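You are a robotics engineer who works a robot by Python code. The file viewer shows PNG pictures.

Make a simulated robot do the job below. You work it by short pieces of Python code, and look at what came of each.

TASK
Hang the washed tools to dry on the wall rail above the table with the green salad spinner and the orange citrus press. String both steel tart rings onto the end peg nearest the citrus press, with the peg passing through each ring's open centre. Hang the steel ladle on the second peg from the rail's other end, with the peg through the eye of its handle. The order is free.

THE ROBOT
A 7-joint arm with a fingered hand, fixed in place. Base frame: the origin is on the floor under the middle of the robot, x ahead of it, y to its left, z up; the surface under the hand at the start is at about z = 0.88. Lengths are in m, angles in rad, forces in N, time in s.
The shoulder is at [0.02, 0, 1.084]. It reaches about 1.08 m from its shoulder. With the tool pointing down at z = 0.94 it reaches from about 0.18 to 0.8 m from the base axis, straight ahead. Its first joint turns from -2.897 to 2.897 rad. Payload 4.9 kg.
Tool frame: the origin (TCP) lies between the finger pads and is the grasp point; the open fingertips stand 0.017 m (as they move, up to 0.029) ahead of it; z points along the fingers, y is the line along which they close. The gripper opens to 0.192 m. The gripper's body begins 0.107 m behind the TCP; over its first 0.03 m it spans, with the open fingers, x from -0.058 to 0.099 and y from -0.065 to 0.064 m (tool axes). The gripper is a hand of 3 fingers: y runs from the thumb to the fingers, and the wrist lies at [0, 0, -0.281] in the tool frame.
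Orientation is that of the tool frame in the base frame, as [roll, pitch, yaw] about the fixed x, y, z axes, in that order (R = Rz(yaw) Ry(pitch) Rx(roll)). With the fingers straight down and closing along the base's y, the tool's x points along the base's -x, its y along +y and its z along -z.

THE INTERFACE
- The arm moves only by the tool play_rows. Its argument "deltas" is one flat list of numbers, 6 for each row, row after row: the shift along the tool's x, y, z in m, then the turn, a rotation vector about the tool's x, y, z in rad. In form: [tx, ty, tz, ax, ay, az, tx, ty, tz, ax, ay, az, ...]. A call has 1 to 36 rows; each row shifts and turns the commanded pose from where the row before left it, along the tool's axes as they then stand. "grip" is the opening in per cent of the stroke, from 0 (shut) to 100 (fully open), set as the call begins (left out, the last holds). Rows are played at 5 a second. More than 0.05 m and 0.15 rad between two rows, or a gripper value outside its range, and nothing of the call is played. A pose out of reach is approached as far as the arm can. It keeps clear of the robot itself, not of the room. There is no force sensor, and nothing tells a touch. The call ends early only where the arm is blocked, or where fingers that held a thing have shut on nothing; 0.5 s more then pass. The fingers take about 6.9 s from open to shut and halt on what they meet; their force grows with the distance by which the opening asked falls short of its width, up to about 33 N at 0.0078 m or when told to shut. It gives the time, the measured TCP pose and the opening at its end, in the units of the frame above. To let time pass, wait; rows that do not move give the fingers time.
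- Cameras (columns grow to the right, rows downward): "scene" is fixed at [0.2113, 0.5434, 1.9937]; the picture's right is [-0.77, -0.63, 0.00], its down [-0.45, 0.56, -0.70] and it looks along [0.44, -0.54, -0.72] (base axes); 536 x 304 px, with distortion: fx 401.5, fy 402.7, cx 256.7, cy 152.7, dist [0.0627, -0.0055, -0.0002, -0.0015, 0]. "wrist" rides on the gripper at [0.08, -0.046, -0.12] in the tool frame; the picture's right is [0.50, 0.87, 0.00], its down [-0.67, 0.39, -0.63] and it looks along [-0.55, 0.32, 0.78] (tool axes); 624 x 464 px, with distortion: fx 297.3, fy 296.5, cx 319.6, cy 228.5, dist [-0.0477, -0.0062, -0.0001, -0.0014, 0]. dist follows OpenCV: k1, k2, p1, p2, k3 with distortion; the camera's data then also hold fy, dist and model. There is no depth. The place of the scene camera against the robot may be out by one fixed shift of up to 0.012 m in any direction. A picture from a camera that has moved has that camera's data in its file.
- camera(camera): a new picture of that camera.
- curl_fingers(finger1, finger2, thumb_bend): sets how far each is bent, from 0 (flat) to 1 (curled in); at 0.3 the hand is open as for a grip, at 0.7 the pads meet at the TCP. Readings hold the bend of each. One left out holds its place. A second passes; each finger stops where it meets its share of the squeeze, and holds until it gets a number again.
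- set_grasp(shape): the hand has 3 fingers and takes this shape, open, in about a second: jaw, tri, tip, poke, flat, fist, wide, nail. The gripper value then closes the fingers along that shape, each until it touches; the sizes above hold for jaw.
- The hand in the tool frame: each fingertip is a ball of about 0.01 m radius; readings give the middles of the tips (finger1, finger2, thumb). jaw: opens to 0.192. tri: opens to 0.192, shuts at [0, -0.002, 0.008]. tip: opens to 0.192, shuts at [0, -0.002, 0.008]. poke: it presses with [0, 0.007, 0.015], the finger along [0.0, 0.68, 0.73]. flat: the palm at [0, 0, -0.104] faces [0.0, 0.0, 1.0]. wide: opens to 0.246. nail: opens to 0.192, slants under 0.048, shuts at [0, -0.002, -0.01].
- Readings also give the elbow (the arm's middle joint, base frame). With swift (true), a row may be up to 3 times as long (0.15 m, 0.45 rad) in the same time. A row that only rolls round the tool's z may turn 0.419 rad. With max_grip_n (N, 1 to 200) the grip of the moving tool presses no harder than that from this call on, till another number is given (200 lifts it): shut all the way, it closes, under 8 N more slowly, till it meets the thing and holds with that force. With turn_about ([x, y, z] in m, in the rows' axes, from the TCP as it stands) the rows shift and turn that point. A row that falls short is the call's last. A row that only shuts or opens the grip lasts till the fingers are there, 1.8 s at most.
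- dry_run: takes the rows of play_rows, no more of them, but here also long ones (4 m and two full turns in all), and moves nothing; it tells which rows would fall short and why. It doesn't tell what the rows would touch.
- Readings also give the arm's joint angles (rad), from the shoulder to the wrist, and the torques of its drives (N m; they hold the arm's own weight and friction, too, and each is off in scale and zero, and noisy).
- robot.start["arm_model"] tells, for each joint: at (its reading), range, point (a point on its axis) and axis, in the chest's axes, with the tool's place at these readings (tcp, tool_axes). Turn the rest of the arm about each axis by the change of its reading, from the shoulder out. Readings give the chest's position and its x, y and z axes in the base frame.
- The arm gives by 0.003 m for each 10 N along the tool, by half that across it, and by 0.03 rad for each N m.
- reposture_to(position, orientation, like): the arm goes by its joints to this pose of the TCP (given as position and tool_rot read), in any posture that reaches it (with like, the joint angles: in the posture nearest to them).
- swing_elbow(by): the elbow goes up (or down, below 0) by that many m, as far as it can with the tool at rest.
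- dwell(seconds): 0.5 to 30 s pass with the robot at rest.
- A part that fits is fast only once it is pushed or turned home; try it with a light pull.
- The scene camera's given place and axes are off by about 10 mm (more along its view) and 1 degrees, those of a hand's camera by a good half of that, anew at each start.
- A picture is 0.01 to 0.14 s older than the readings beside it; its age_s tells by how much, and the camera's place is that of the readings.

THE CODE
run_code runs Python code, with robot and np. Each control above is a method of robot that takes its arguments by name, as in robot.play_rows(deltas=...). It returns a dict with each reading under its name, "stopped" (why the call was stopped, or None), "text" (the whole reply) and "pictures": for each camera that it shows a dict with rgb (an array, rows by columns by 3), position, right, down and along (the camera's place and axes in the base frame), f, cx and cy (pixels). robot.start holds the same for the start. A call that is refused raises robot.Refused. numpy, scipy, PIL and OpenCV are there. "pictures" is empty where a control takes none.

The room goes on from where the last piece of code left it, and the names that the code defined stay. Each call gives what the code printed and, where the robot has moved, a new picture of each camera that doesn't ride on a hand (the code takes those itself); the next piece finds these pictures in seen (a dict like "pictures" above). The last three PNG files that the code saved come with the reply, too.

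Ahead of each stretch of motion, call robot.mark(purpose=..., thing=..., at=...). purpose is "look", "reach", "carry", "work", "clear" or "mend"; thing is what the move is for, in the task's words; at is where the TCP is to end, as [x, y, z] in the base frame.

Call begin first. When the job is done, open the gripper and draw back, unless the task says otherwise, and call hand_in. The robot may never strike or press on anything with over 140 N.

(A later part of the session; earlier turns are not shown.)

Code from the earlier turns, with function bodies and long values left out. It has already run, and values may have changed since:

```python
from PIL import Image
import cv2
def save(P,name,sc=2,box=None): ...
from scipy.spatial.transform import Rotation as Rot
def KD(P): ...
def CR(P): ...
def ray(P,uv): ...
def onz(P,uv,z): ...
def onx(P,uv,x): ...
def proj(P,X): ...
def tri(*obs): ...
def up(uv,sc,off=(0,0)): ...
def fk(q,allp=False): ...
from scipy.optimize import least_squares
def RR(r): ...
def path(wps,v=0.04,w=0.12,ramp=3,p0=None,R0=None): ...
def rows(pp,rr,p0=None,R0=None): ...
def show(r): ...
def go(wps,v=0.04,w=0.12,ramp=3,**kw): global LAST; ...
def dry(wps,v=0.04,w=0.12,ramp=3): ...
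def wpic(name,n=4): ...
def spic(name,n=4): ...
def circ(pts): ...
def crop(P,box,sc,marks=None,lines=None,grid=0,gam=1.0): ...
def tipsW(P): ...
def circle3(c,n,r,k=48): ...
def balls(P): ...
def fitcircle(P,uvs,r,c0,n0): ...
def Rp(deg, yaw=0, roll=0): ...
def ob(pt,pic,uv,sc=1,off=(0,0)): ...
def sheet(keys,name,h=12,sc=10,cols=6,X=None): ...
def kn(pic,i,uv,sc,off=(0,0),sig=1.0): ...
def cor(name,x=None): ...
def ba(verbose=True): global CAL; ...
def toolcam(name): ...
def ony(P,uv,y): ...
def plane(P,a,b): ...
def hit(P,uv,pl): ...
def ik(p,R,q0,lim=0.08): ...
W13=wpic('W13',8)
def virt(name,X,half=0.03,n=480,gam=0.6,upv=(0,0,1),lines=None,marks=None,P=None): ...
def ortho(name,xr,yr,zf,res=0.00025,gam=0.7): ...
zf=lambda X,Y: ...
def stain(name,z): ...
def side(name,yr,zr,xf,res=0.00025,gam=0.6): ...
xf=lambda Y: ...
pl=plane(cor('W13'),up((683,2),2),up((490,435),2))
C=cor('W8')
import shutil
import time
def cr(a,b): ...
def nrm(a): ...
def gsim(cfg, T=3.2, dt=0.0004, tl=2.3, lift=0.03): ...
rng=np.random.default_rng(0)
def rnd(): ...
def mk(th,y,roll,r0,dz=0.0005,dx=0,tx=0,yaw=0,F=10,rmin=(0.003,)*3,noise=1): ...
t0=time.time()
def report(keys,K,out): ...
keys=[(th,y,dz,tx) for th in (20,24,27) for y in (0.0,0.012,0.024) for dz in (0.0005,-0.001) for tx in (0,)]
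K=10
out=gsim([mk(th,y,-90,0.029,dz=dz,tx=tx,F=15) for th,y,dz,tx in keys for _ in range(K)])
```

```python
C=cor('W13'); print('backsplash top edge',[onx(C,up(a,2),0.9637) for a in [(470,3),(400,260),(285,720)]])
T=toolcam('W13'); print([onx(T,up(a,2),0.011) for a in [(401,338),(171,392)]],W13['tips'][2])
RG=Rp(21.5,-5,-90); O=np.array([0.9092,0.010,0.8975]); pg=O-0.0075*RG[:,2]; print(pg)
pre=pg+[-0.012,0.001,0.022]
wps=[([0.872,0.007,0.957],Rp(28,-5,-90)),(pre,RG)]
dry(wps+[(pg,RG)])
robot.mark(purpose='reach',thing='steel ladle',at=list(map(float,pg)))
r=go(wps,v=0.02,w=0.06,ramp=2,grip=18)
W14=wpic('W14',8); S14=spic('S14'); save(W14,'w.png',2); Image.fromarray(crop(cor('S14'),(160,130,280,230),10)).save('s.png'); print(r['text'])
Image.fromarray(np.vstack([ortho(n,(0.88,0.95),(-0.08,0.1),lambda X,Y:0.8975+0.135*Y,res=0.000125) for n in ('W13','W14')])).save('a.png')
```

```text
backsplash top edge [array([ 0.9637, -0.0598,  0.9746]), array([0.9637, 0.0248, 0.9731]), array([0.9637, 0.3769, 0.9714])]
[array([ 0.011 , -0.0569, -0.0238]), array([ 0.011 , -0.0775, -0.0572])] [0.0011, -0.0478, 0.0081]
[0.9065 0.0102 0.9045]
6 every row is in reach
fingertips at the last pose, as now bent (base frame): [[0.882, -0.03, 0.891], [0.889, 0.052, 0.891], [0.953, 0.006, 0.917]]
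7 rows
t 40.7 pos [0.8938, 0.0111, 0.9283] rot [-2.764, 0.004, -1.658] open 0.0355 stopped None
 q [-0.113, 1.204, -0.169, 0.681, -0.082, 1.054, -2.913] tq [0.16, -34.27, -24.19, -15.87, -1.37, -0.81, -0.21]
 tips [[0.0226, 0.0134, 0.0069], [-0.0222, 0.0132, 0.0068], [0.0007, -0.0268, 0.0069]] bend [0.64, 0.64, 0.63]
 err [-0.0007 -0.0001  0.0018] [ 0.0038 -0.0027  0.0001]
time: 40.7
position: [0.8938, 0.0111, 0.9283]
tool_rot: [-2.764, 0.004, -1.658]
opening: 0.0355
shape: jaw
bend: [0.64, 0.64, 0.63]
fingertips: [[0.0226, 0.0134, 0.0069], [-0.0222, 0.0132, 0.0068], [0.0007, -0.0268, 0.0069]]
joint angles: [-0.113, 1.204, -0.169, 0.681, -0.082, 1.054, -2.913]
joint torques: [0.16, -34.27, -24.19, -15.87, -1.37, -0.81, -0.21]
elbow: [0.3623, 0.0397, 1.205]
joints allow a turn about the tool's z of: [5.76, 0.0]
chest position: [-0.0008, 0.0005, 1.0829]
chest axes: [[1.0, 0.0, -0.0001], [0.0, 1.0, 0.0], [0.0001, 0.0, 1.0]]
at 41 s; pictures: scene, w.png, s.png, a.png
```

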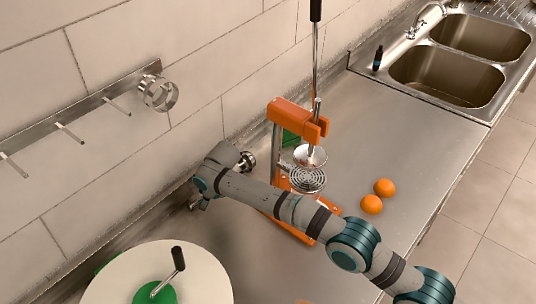

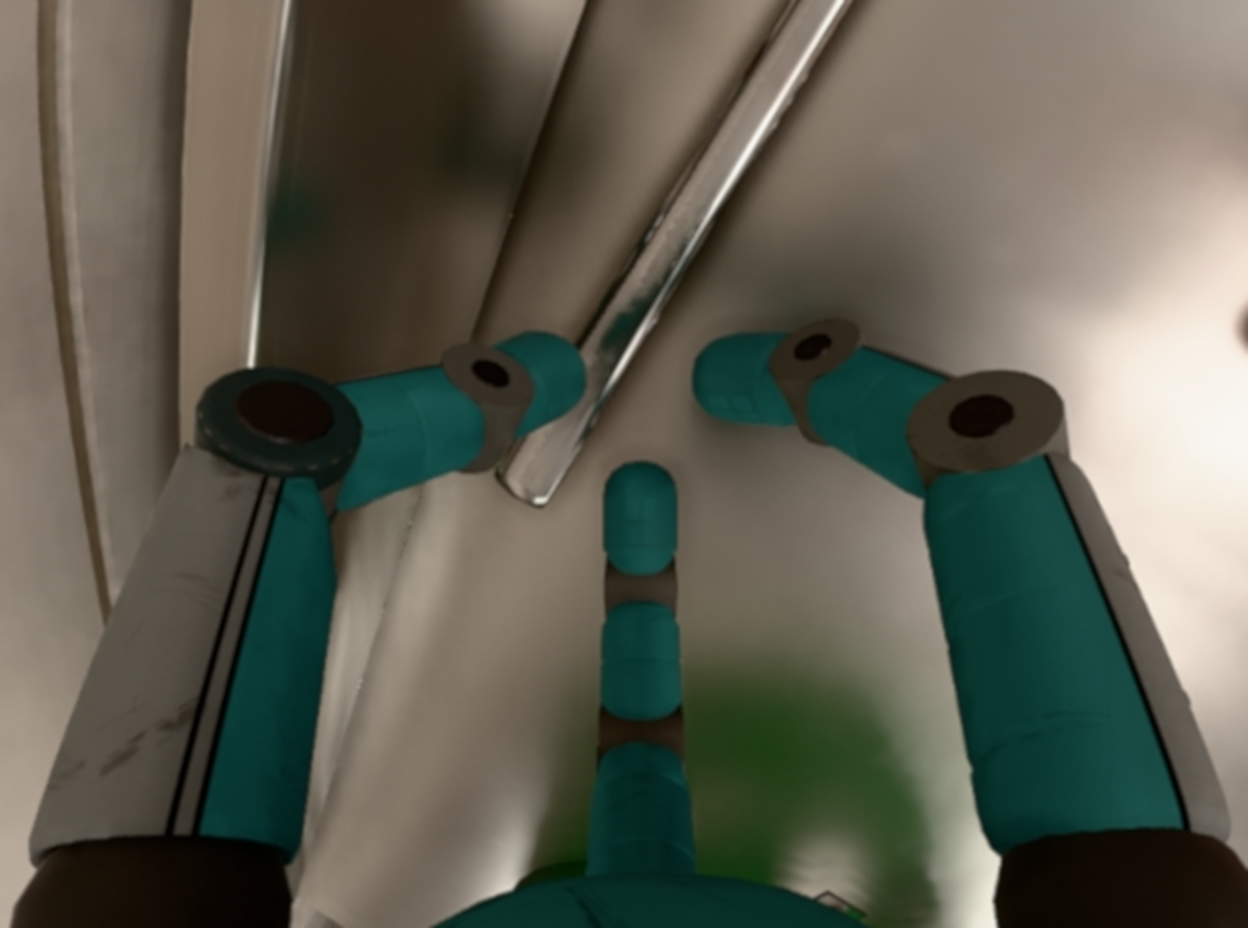

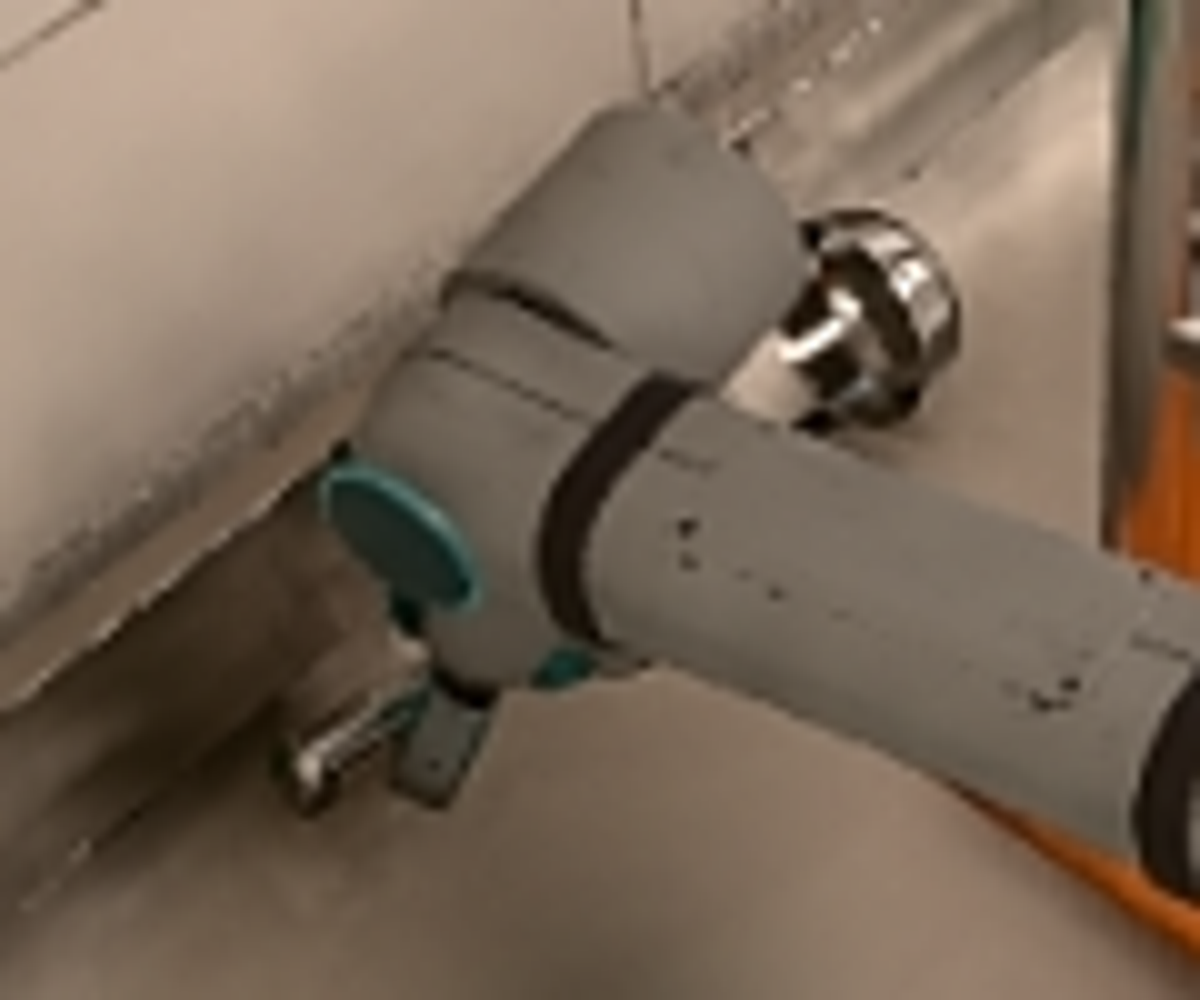

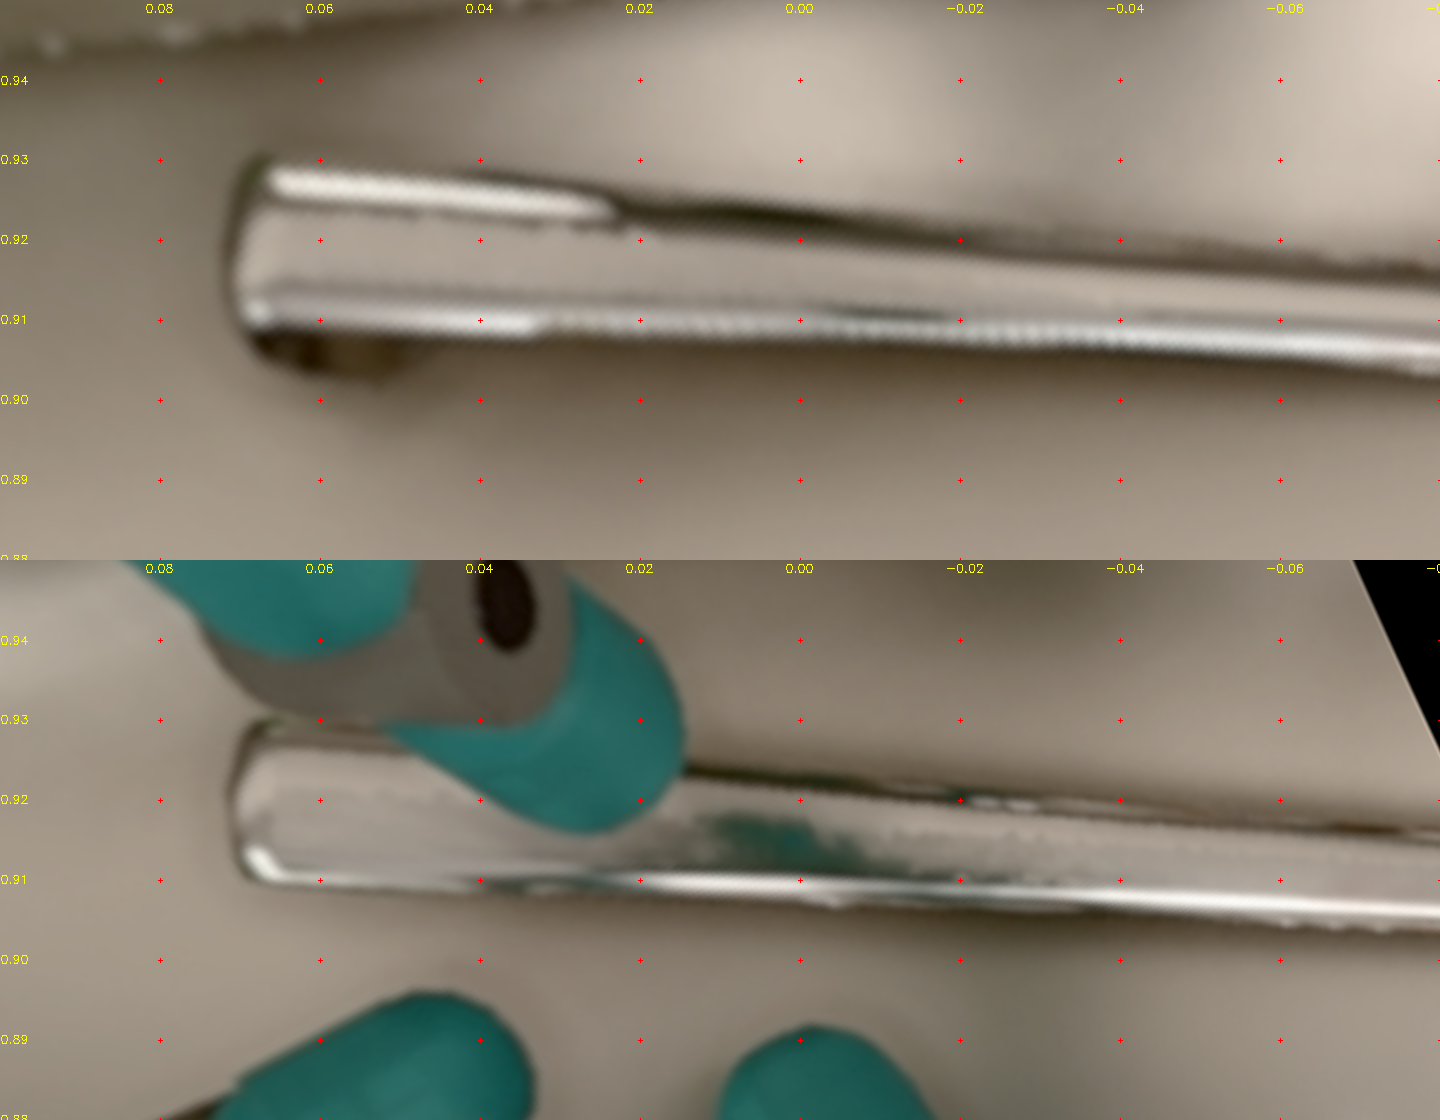

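```python
C=cor('W14'); pl=plane(C,up((584,3),2),up((474,335),2))
print([hit(cor('W1'),up(a,9,(115,350)),pl) for a in [(205,325),(425,375),(622,420)]],[hit(cor('W13'),up(a,2),pl) for a in [(683,2),(575,245)]])
T=toolcam('W14'); print([onx(T,up(a,2),0.011) for a in [(491,373),(286,411),(196,420)]])
r=go([([0.9025,0.0105,0.912],RG),([0.9068,0.0102,0.9022],RG)],v=0.008,w=0.06,ramp=2)
print(tipsW(dict(tp=np.array(r['position']),tR=RR(r),tips=r['fingertips'])))
W15=wpic('W15',8); C=cor('W15'); Image.fromarray(crop(C,(200,110,440,320),6,tipsW(C),balls(C))).save('a.png')
```

```text
[array([ 0.9648, -0.0976,  0.882 ]), array([ 0.9643, -0.0566,  0.8821]), array([ 0.9637, -0.0184,  0.8825])] [array([ 0.9662, -0.0921,  0.8787]), array([0.9643, 0.0144, 0.8805])]
[array([ 0.011 , -0.0388, -0.0189]), array([ 0.011 , -0.0641, -0.0496]), array([ 0.011 , -0.0723, -0.0574])]
5 rows
t 42.2 pos [0.9055, 0.0102, 0.9026] rot [-2.762, 0.002, -1.658] open 0.0355 stopped None
 q [-0.112, 1.311, -0.18, 0.56, -0.08, 1.079, -2.92] tq [0.01, -35.8, -24.78, -16.04, -1.42, -0.82, -0.18]
 tips [[0.0235, 0.0144, 0.0076], [-0.0221, 0.0128, 0.0067], [0.0007, -0.0268, 0.0069]] bend [0.63, 0.63, 0.63]
 err [-0.0013  0.      0.0004] [ 0.0016 -0.0045  0.0001]
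[[ 0.8929 -0.0123  0.8902]
 [ 0.8981  0.0331  0.8917]
 [ 0.9328  0.0071  0.9061]]
at 42 s; pictures: scene, a.png
```

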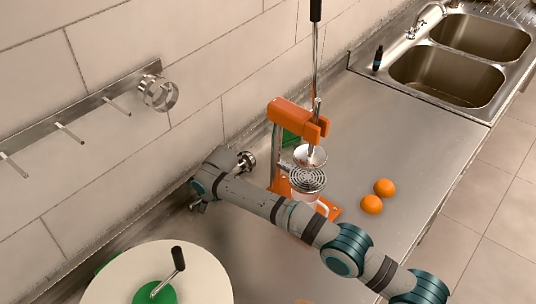

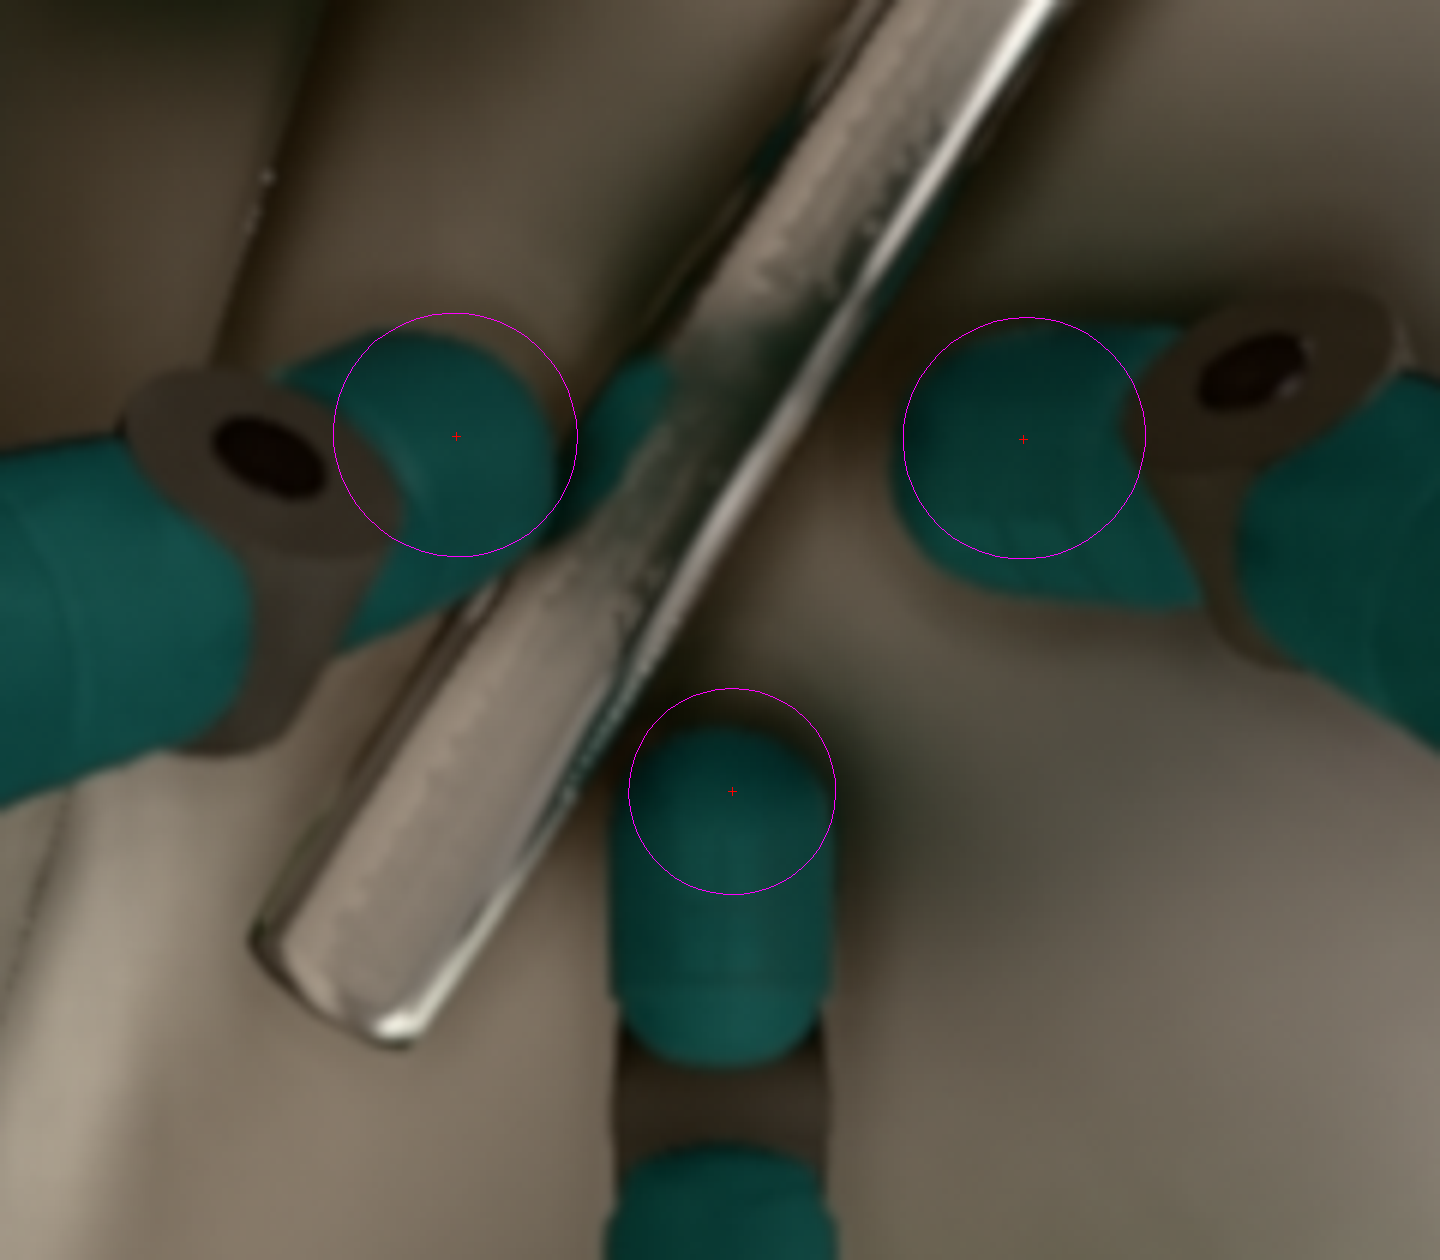

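```python
def shift(Pa,Pb,c,h=14):
    a=cv2.cvtColor(Pa['rgb'],cv2.COLOR_RGB2GRAY).astype(np.float32); b=cv2.cvtColor(Pb['rgb'],cv2.COLOR_RGB2GRAY).astype(np.float32)
    A=cv2.resize(a[c[1]-h//2:c[1]+h//2,c[0]-h:c[0]+h],None,fx=8,fy=8,interpolation=cv2.INTER_CUBIC); B=cv2.resize(b[c[1]-h//2-5:c[1]+h//2+5,c[0]-h-5:c[0]+h+5],None,fx=8,fy=8,interpolation=cv2.INTER_CUBIC)
    return np.array(cv2.minMaxLoc(cv2.matchTemplate(B,A,cv2.TM_CCOEFF_NORMED))[3])/8-5
print([shift(W14,W15,c) for c in [(245,186),(406,173),(320,294)]])
r=robot.play_rows(deltas=[0]*6,grip=0,max_grip_n=22); LAST=r; show(r)
W16=wpic('W16',8); S16=spic('S16'); C=cor('W16'); Image.fromarray(crop(C,(200,110,440,320),6,tipsW(C),balls(C),gam=0.75)).save('a.png'); save(W16,'w.png',2); Image.fromarray(crop(cor('S16'),(160,130,280,230),10)).save('s.png')
```

```text
[array([-0.5, -0.5]), array([ 2.25, -1.5 ]), array([0.75, 0.5 ])]
t 44.3 pos [0.9058, 0.0099, 0.9048] rot [-2.761, 0.003, -1.659] open 0.0126 stopped None
 q [-0.112, 1.311, -0.182, 0.56, -0.08, 1.079, -2.918] tq [-0.3, -34.14, -23.45, -15.05, -1.32, -0.71, -0.12]
 tips [[0.0072, 0.001, 0.0064], [-0.0056, -0.0001, 0.0072], [-0.0003, -0.0166, 0.0035]] bend [0.71, 0.71, 0.65]
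 err [-0.001  -0.0003  0.0026] [ 0.0025 -0.0056 -0.0009]
at 44 s; pictures: scene, a.png, w.png, s.png
```

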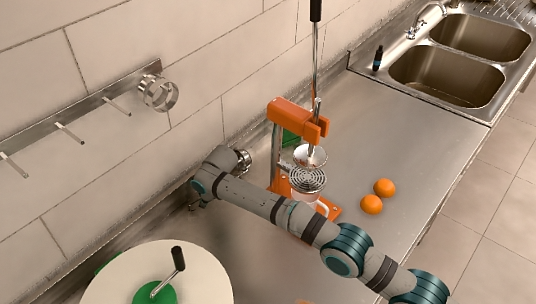

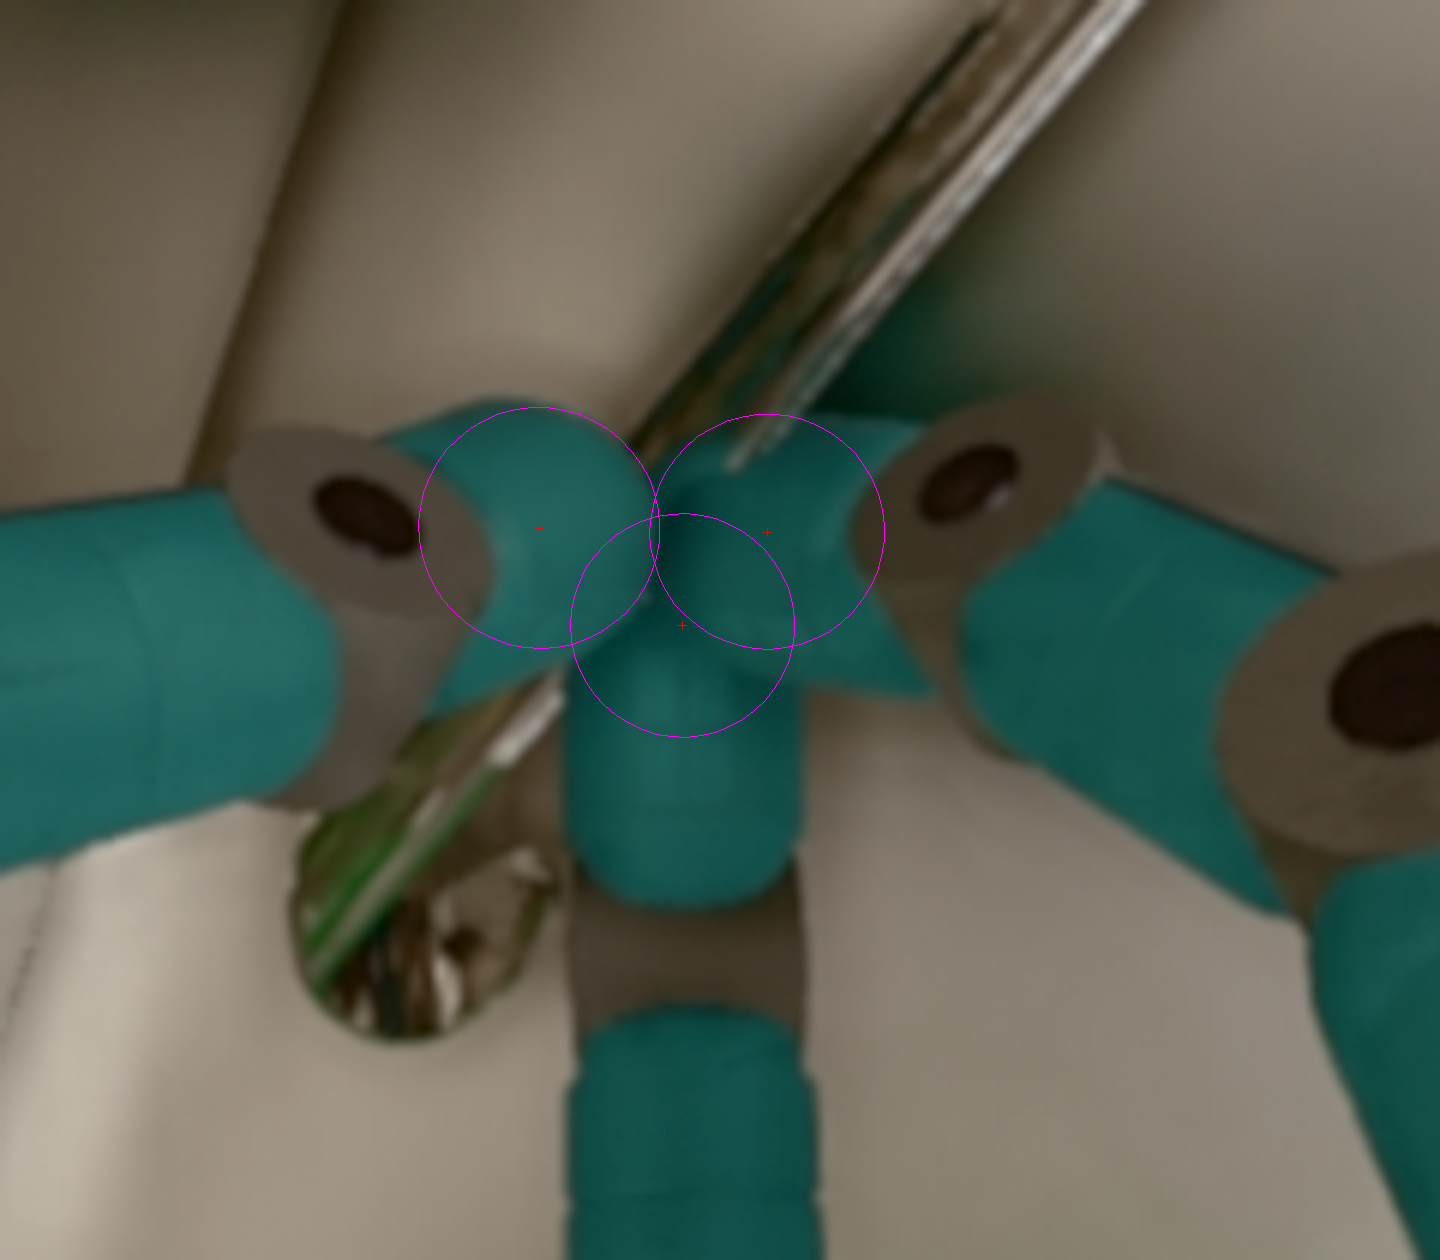

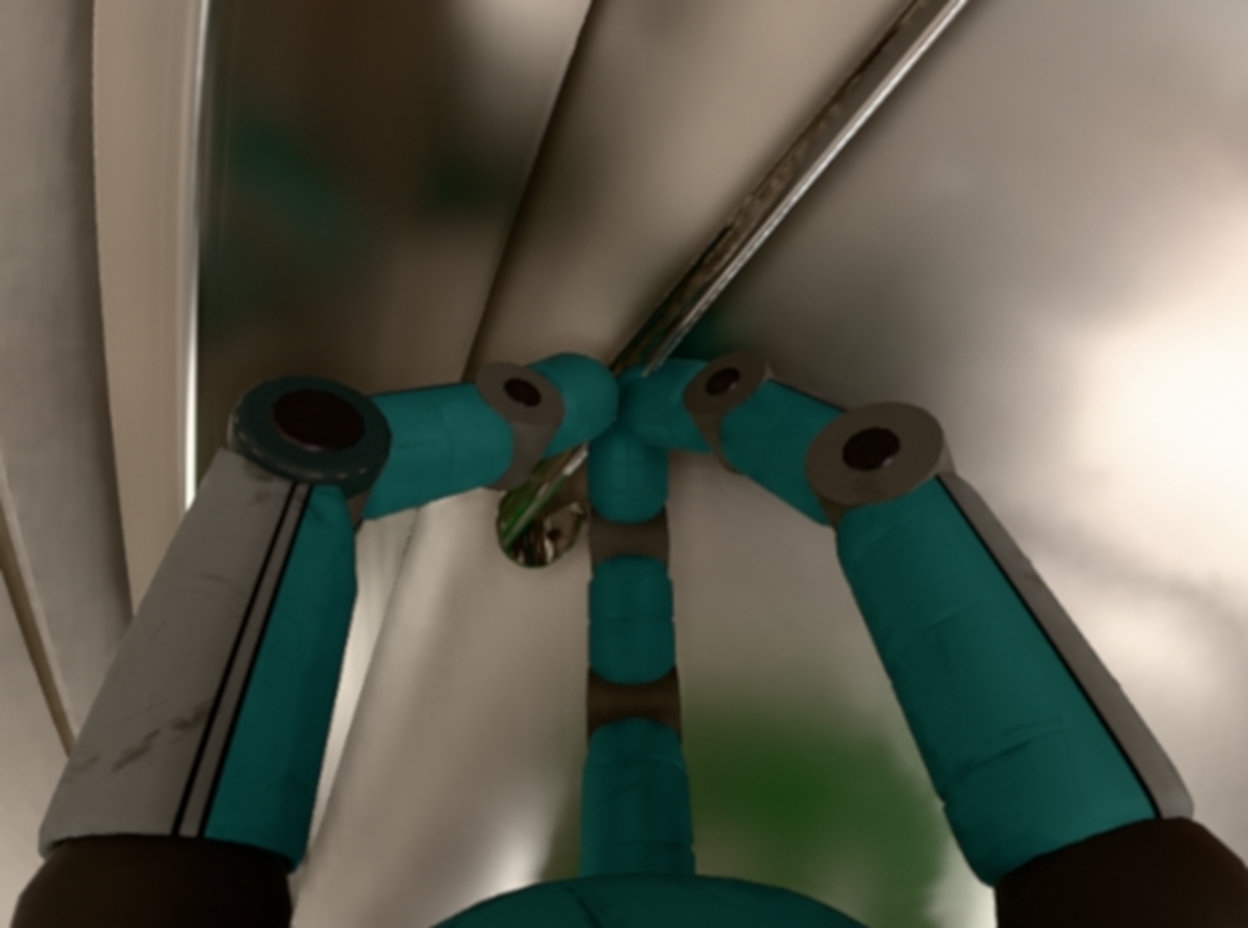

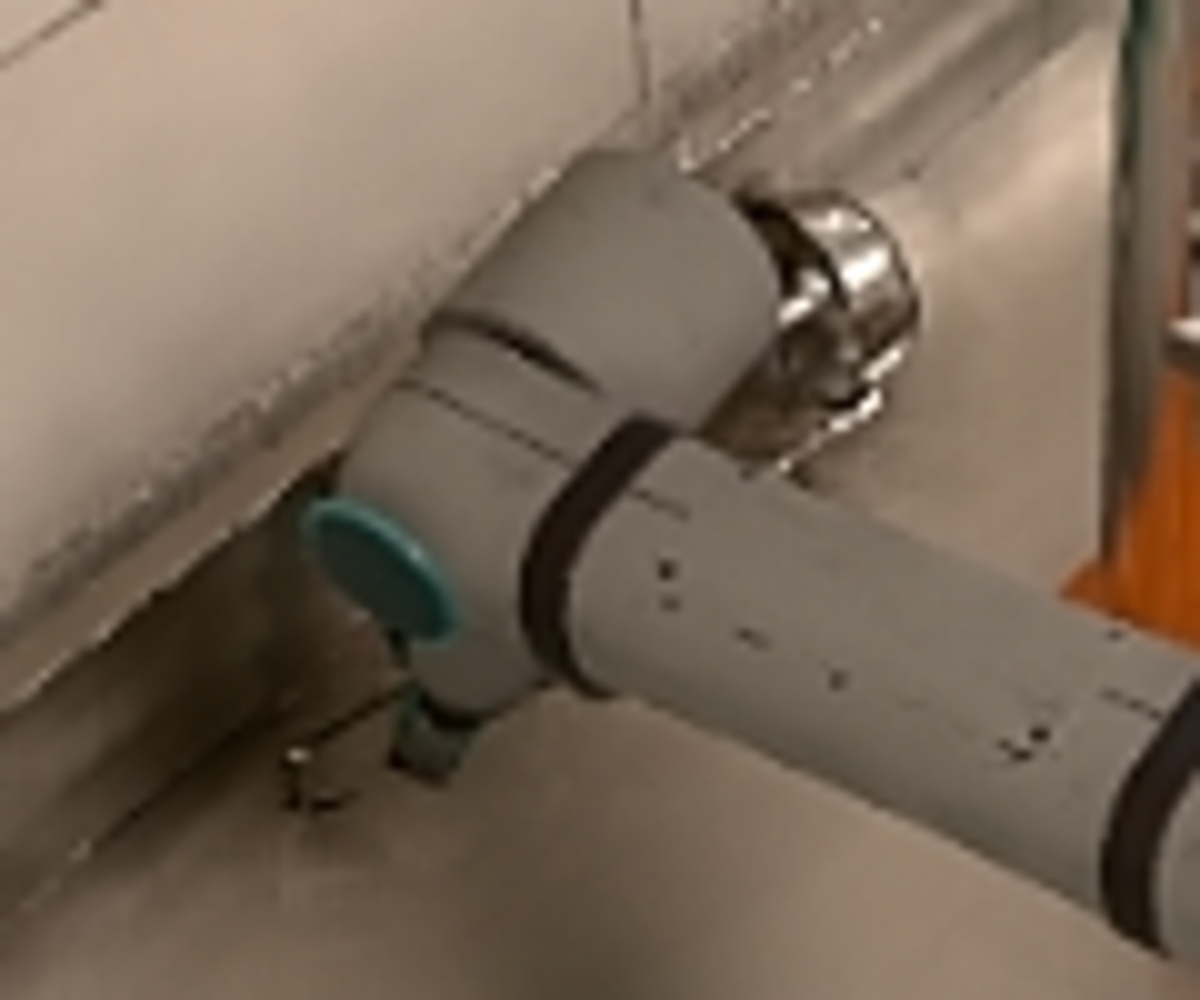

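```python
# ladle model in its rest pose (base frame)
ys=np.array([-0.095,-0.06,-0.04,-0.02,0,0.02,0.04,0.06,0.066])
xn=np.array([0.9033,0.9053,0.9060,0.9068,0.9077,0.9083,0.9088,0.9095,0.9098]); xfar=np.array([0.9155,0.9175,0.919,0.9207,0.9232,0.9255,0.928,0.9298,0.9302])
ze=0.8965+0.135*ys
NE=np.c_[xn,ys,ze]; FE=np.c_[xfar,ys,ze]
hk=np.array([[0.066,0.9054],[0.0705,0.9035],[0.0728,0.898],[0.0715,0.8915],[0.067,0.8878],[0.060,0.886],[0.054,0.8845],[0.051,0.8838]]); hw=np.array([0.0102,0.0098,0.009,0.0085,0.008,0.007,0.005,0.002])
HN=np.c_[0.92-hw,hk]; HF=np.c_[0.92+hw,hk]
BW=[circle3([0.903,-0.186,0.918],[0.06,1,0],0.036),circle3([0.9015,-0.212,0.918],[0.06,1,0],0.034)]
LM=[np.r_[NE,HN],np.r_[FE,HF]]+BW+[np.array([NE[0],[0.899,-0.186,0.883],[0.909,-0.186,0.883],FE[0]])]
G0=np.array([0.9162,0.010,0.8979])
def pose(x,L): return (np.array(L)-G0)@Rot.from_rotvec(x[3:6]).as_matrix().T+x[:3]
def dpoly(uv,pl):
    a=pl[:-1];d=np.diff(pl,axis=0); t=np.clip(((uv-a)*d).sum(1)/(d*d).sum(1),0,1); e=uv-a-t[:,None]*d; n=np.linalg.norm(e,axis=1); i=n.argmin(); return n[i]*np.sign(d[i,0]*e[i,1]-d[i,1]*e[i,0])
x0=np.r_[G0,0,0,0]
X=np.array([0.921,0.058,0.893]); t=[virt(n,X,lines=LM[:2]) for n in ('S12','W2','W13')]+[virt(n,np.array([0.903,-0.195,0.92]),0.07,lines=LM) for n in ('S8','W0','W8')]
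Image.fromarray(np.vstack([np.hstack(t[:3]),np.hstack(t[3:])])).save('a.png')
Image.fromarray(crop(W16,(240,215,310,290),16,gam=0.7)).save('b.png')
Image.fromarray(crop(W16,(290,0,500,210),6,gam=0.7)).save('c.png')
```

```text
at 44 s; pictures: a.png, b.png, c.png
```

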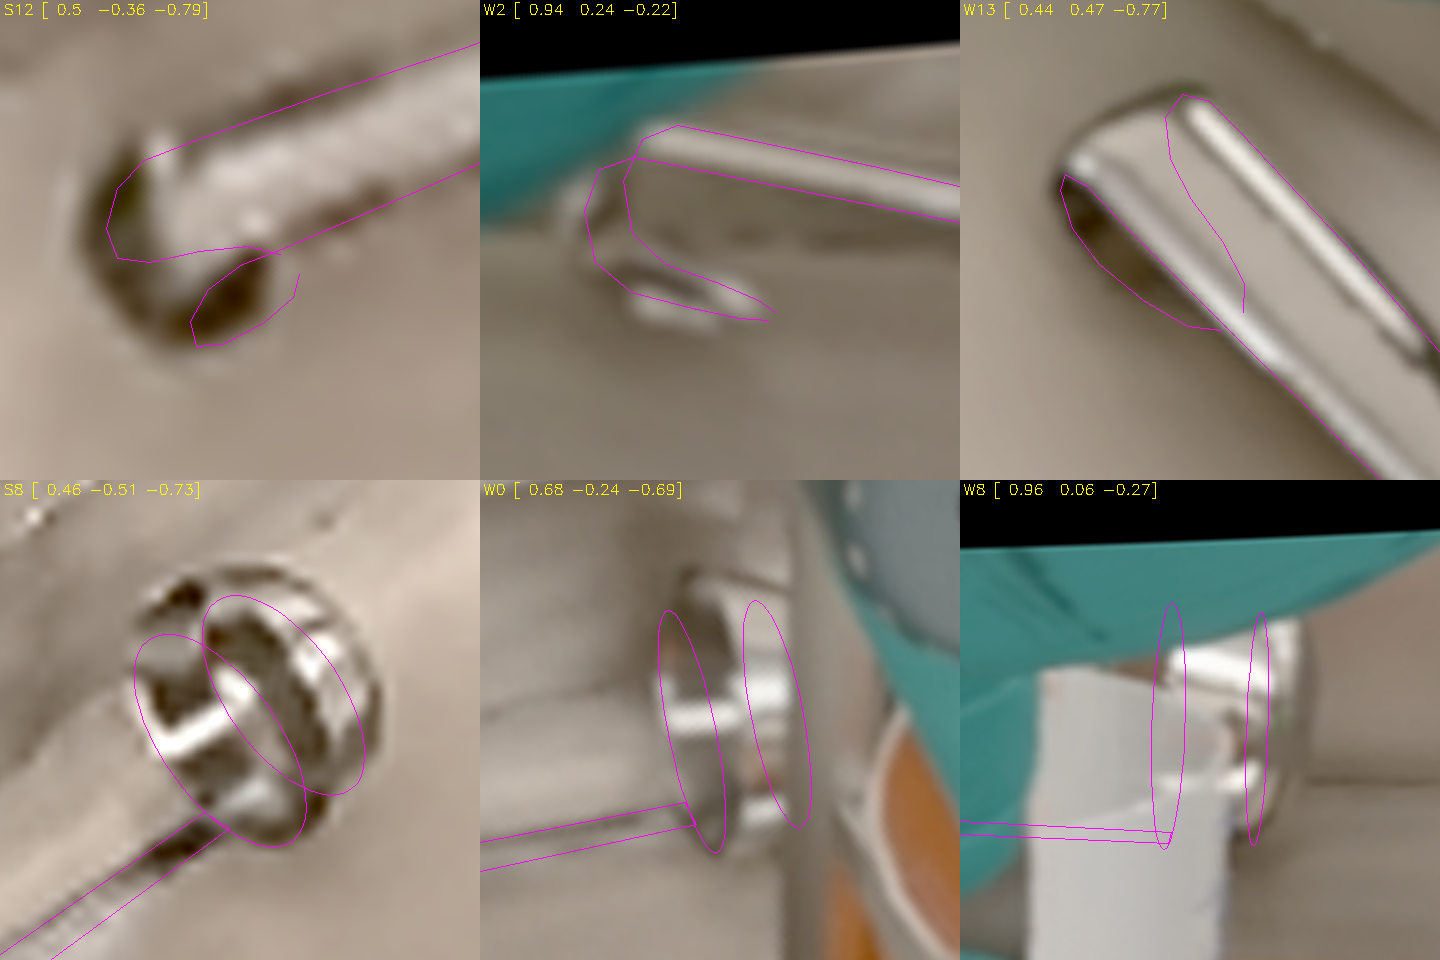

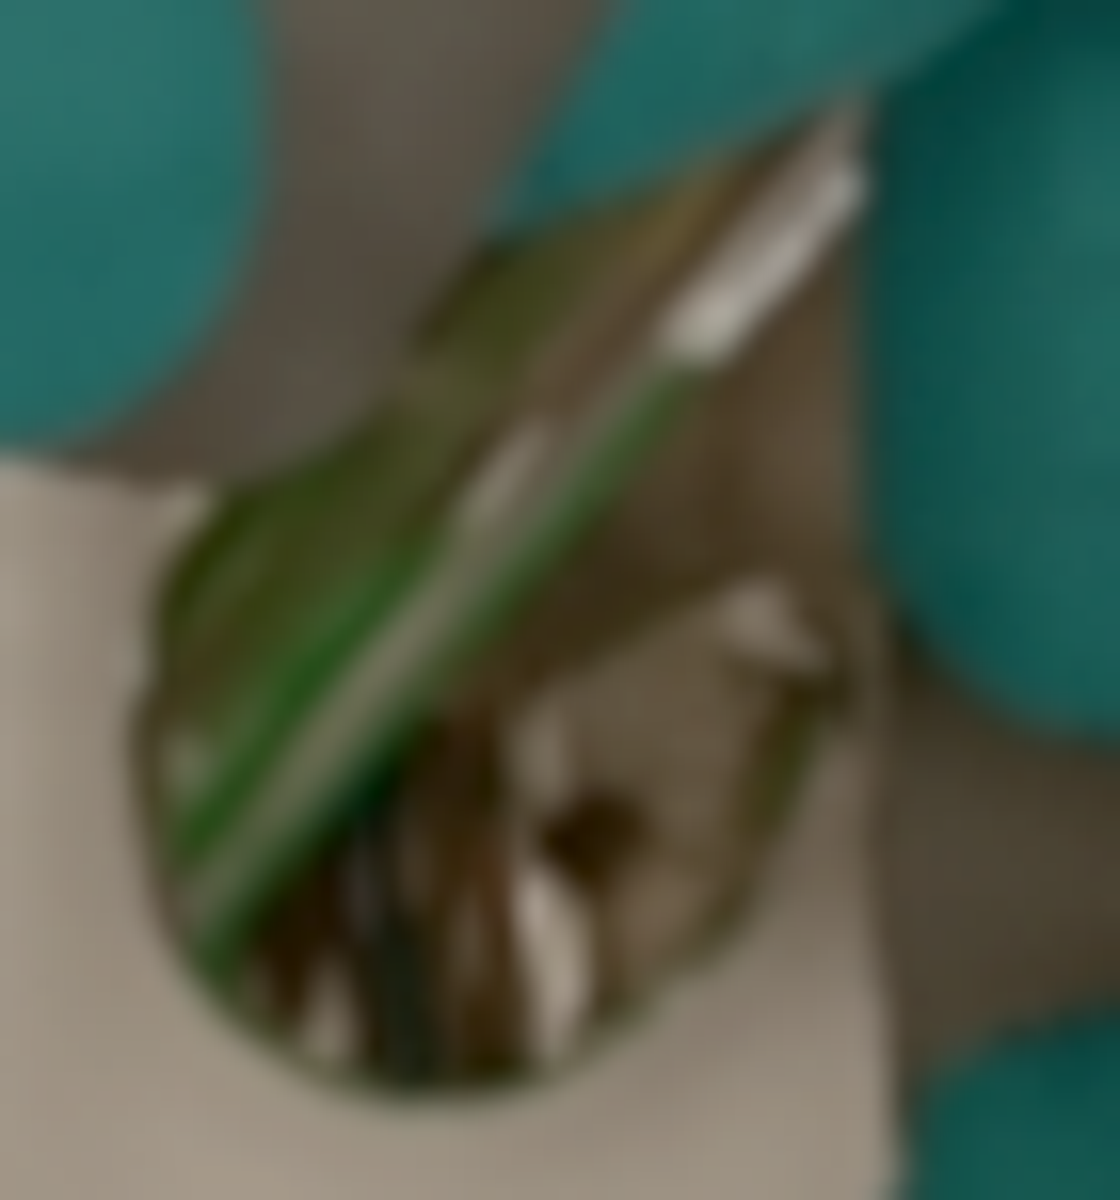

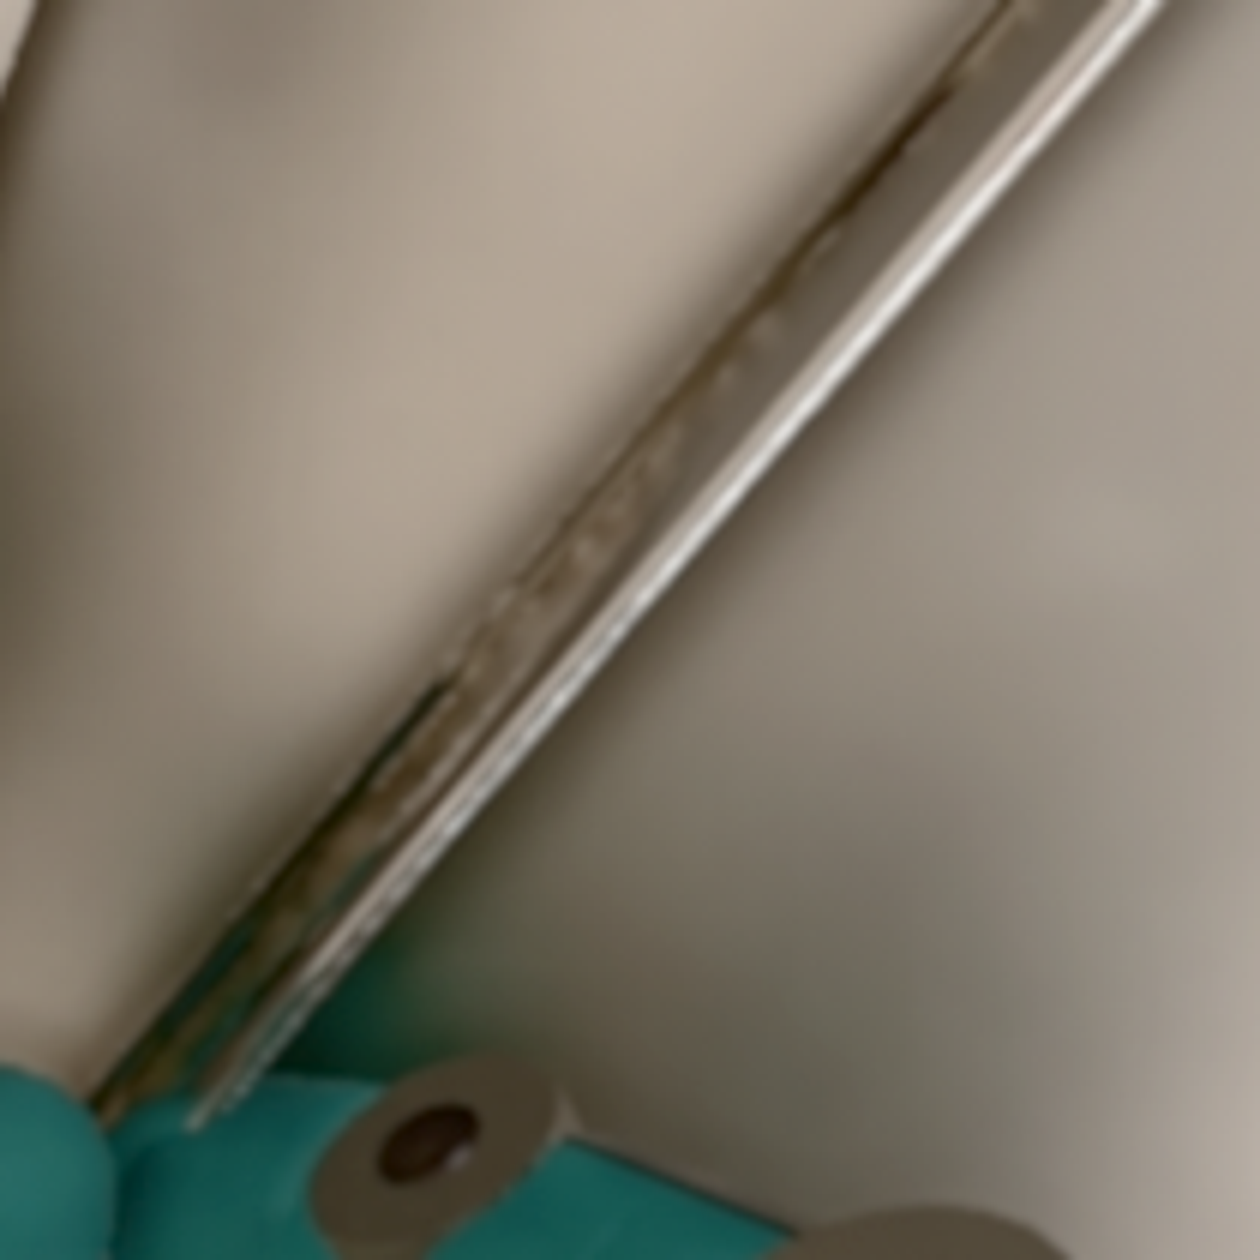

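```python
hk=np.array([[0.066,0.9054],[0.0708,0.9032],[0.0735,0.8975],[0.0725,0.8905],[0.068,0.8865],[0.061,0.8848],[0.055,0.8838],[0.0525,0.8834]]); hw=np.array([0.0102,0.0098,0.009,0.0085,0.008,0.007,0.005,0.002])
HN=np.c_[0.92-hw,hk]; HF=np.c_[0.92+hw,hk]
BC=np.array([0.902,-0.205,0.926])
BW=[circle3([0.903,-0.189,0.925],[0.06,1,-0.03],0.039),circle3([0.9012,-0.218,0.926],[0.06,1,-0.03],0.035)]
LM=[np.r_[NE,HN],np.r_[FE,HF]]+BW+[np.array([NE[0],[0.899,-0.187,0.886],[0.909,-0.187,0.886],FE[0]])]
def fitl(x0,curves,points=(),prior=None):
    def res(x):
        o=[]
        for P,L,uvs,sg in curves:
            pl=proj(P,pose(x,L)); o+=[dpoly(np.array(uv),pl)/sg for uv in uvs]
        for P,X,uv,sg in points: o+=list((proj(P,pose(x,X))[0]-uv)/sg)
        if prior: o+=list(prior(x))
        return o
    s=least_squares(res,x0,x_scale=[.001]*3+[.02]*3,loss='soft_l1'); print('res',np.round(s.fun,1)); print('sd',np.sqrt(np.diag(np.linalg.pinv(s.jac.T@s.jac)))); return s.x
def inhand(x,P):
    R=P['tR']; f=lambda X:(pose(x,X)-P['tp'])@R
    ne=f([0.908,0.01,0.8979]); fe=f([0.9243,0.01,0.8979]); print('near edge',ne,'far edge',fe,'roll',np.degrees(np.arctan2(fe[2]-ne[2],ne[1]-fe[1])).round(1))
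    a=f([0.92,0.066,0.9054])-f([0.9125,-0.04,0.8911]); print('axis',a/np.linalg.norm(a),'eye',f(EYE),'bowl',f(BC))
EYE=np.array([0.92,0.064,0.8955])
C=cor('W16'); Sc=cor('S16')
near=[up(a,6,(290,0)) for a in [(1158,5),(990,200),(810,410),(620,630),(420,868),(260,1068)]]+[up(a,16,(240,215)) for a in [(800,255),(600,520),(400,755)]]
far=[up(a,6,(290,0)) for a in [(1008,5),(850,200),(660,420),(440,688),(250,905),(100,1092)]]+[up(a,16,(240,215)) for a in [(210,530)]]
hn=[up(a,16,(240,215)) for a in [(230,985),(330,1065),(440,1090),(560,1060),(700,950),(790,790)]]
hf=[up(a,16,(240,215)) for a in [(165,630),(560,660),(690,595)]]
x0=np.r_[W16['tp']+W16['tR']@[0,-0.007,0.012],0,1.15,0]
x16=fitl(x0,[(C,NE,near,1),(C,FE,far,1),(C,HN,hn,1.5),(C,HF,hf,2)],[(C,[0.92,0.0525,0.8834],up((810,620),16,(240,215)),2),(Sc,HN[0],up((298,755),10,(160,130)),1),(Sc,BC,up((812,308),10,(160,130)),1.5)])
print(x16); inhand(x16,W16); print('lowest',pose(x16,LM[1])[:,2].min(),pose(x16,BW[0])[:,2].min(),'bowl x',pose(x16,BW[0])[:,0].max())
L=[pose(x16,l) for l in LM]
Image.fromarray(crop(C,(200,0,500,310),4,tipsW(C),L+balls(C),gam=0.75)).save('a.png'); Image.fromarray(crop(Sc,(160,130,280,230),10,None,L)).save('s.png')
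```

```text
res [-0.4 -0.2 -0.1  0.6  1.   0.1  0.1 -0.6 -0.3 -0.6 -0.8  0.5  0.4  1.5  0.1 -1.5 -0.4 -0.6  0.5  0.4  0.3 -0.5 -0.1 -1.3 -0.3  1.  -0.7  1.1 -1.1
  1.4 -1.5]
sd [0.0003 0.0016 0.0015 0.0428 0.0277 0.0223]
[ 0.917   0.0085  0.9011  0.0537  0.8975 -0.0159]
near edge [ 0.0009 -0.0068 -0.0002] far edge [-0.0001 -0.0115  0.0153] roll 73.4
axis [-0.9932 -0.1138 -0.0244] eye [-0.0536 -0.0061  0.009 ] bowl [ 0.2154 -0.0394 -0.0025]
lowest 0.8865953108970716 0.8814111129917668 bowl x 0.9616922982772609
at 44 s; pictures: a.png, s.png
```

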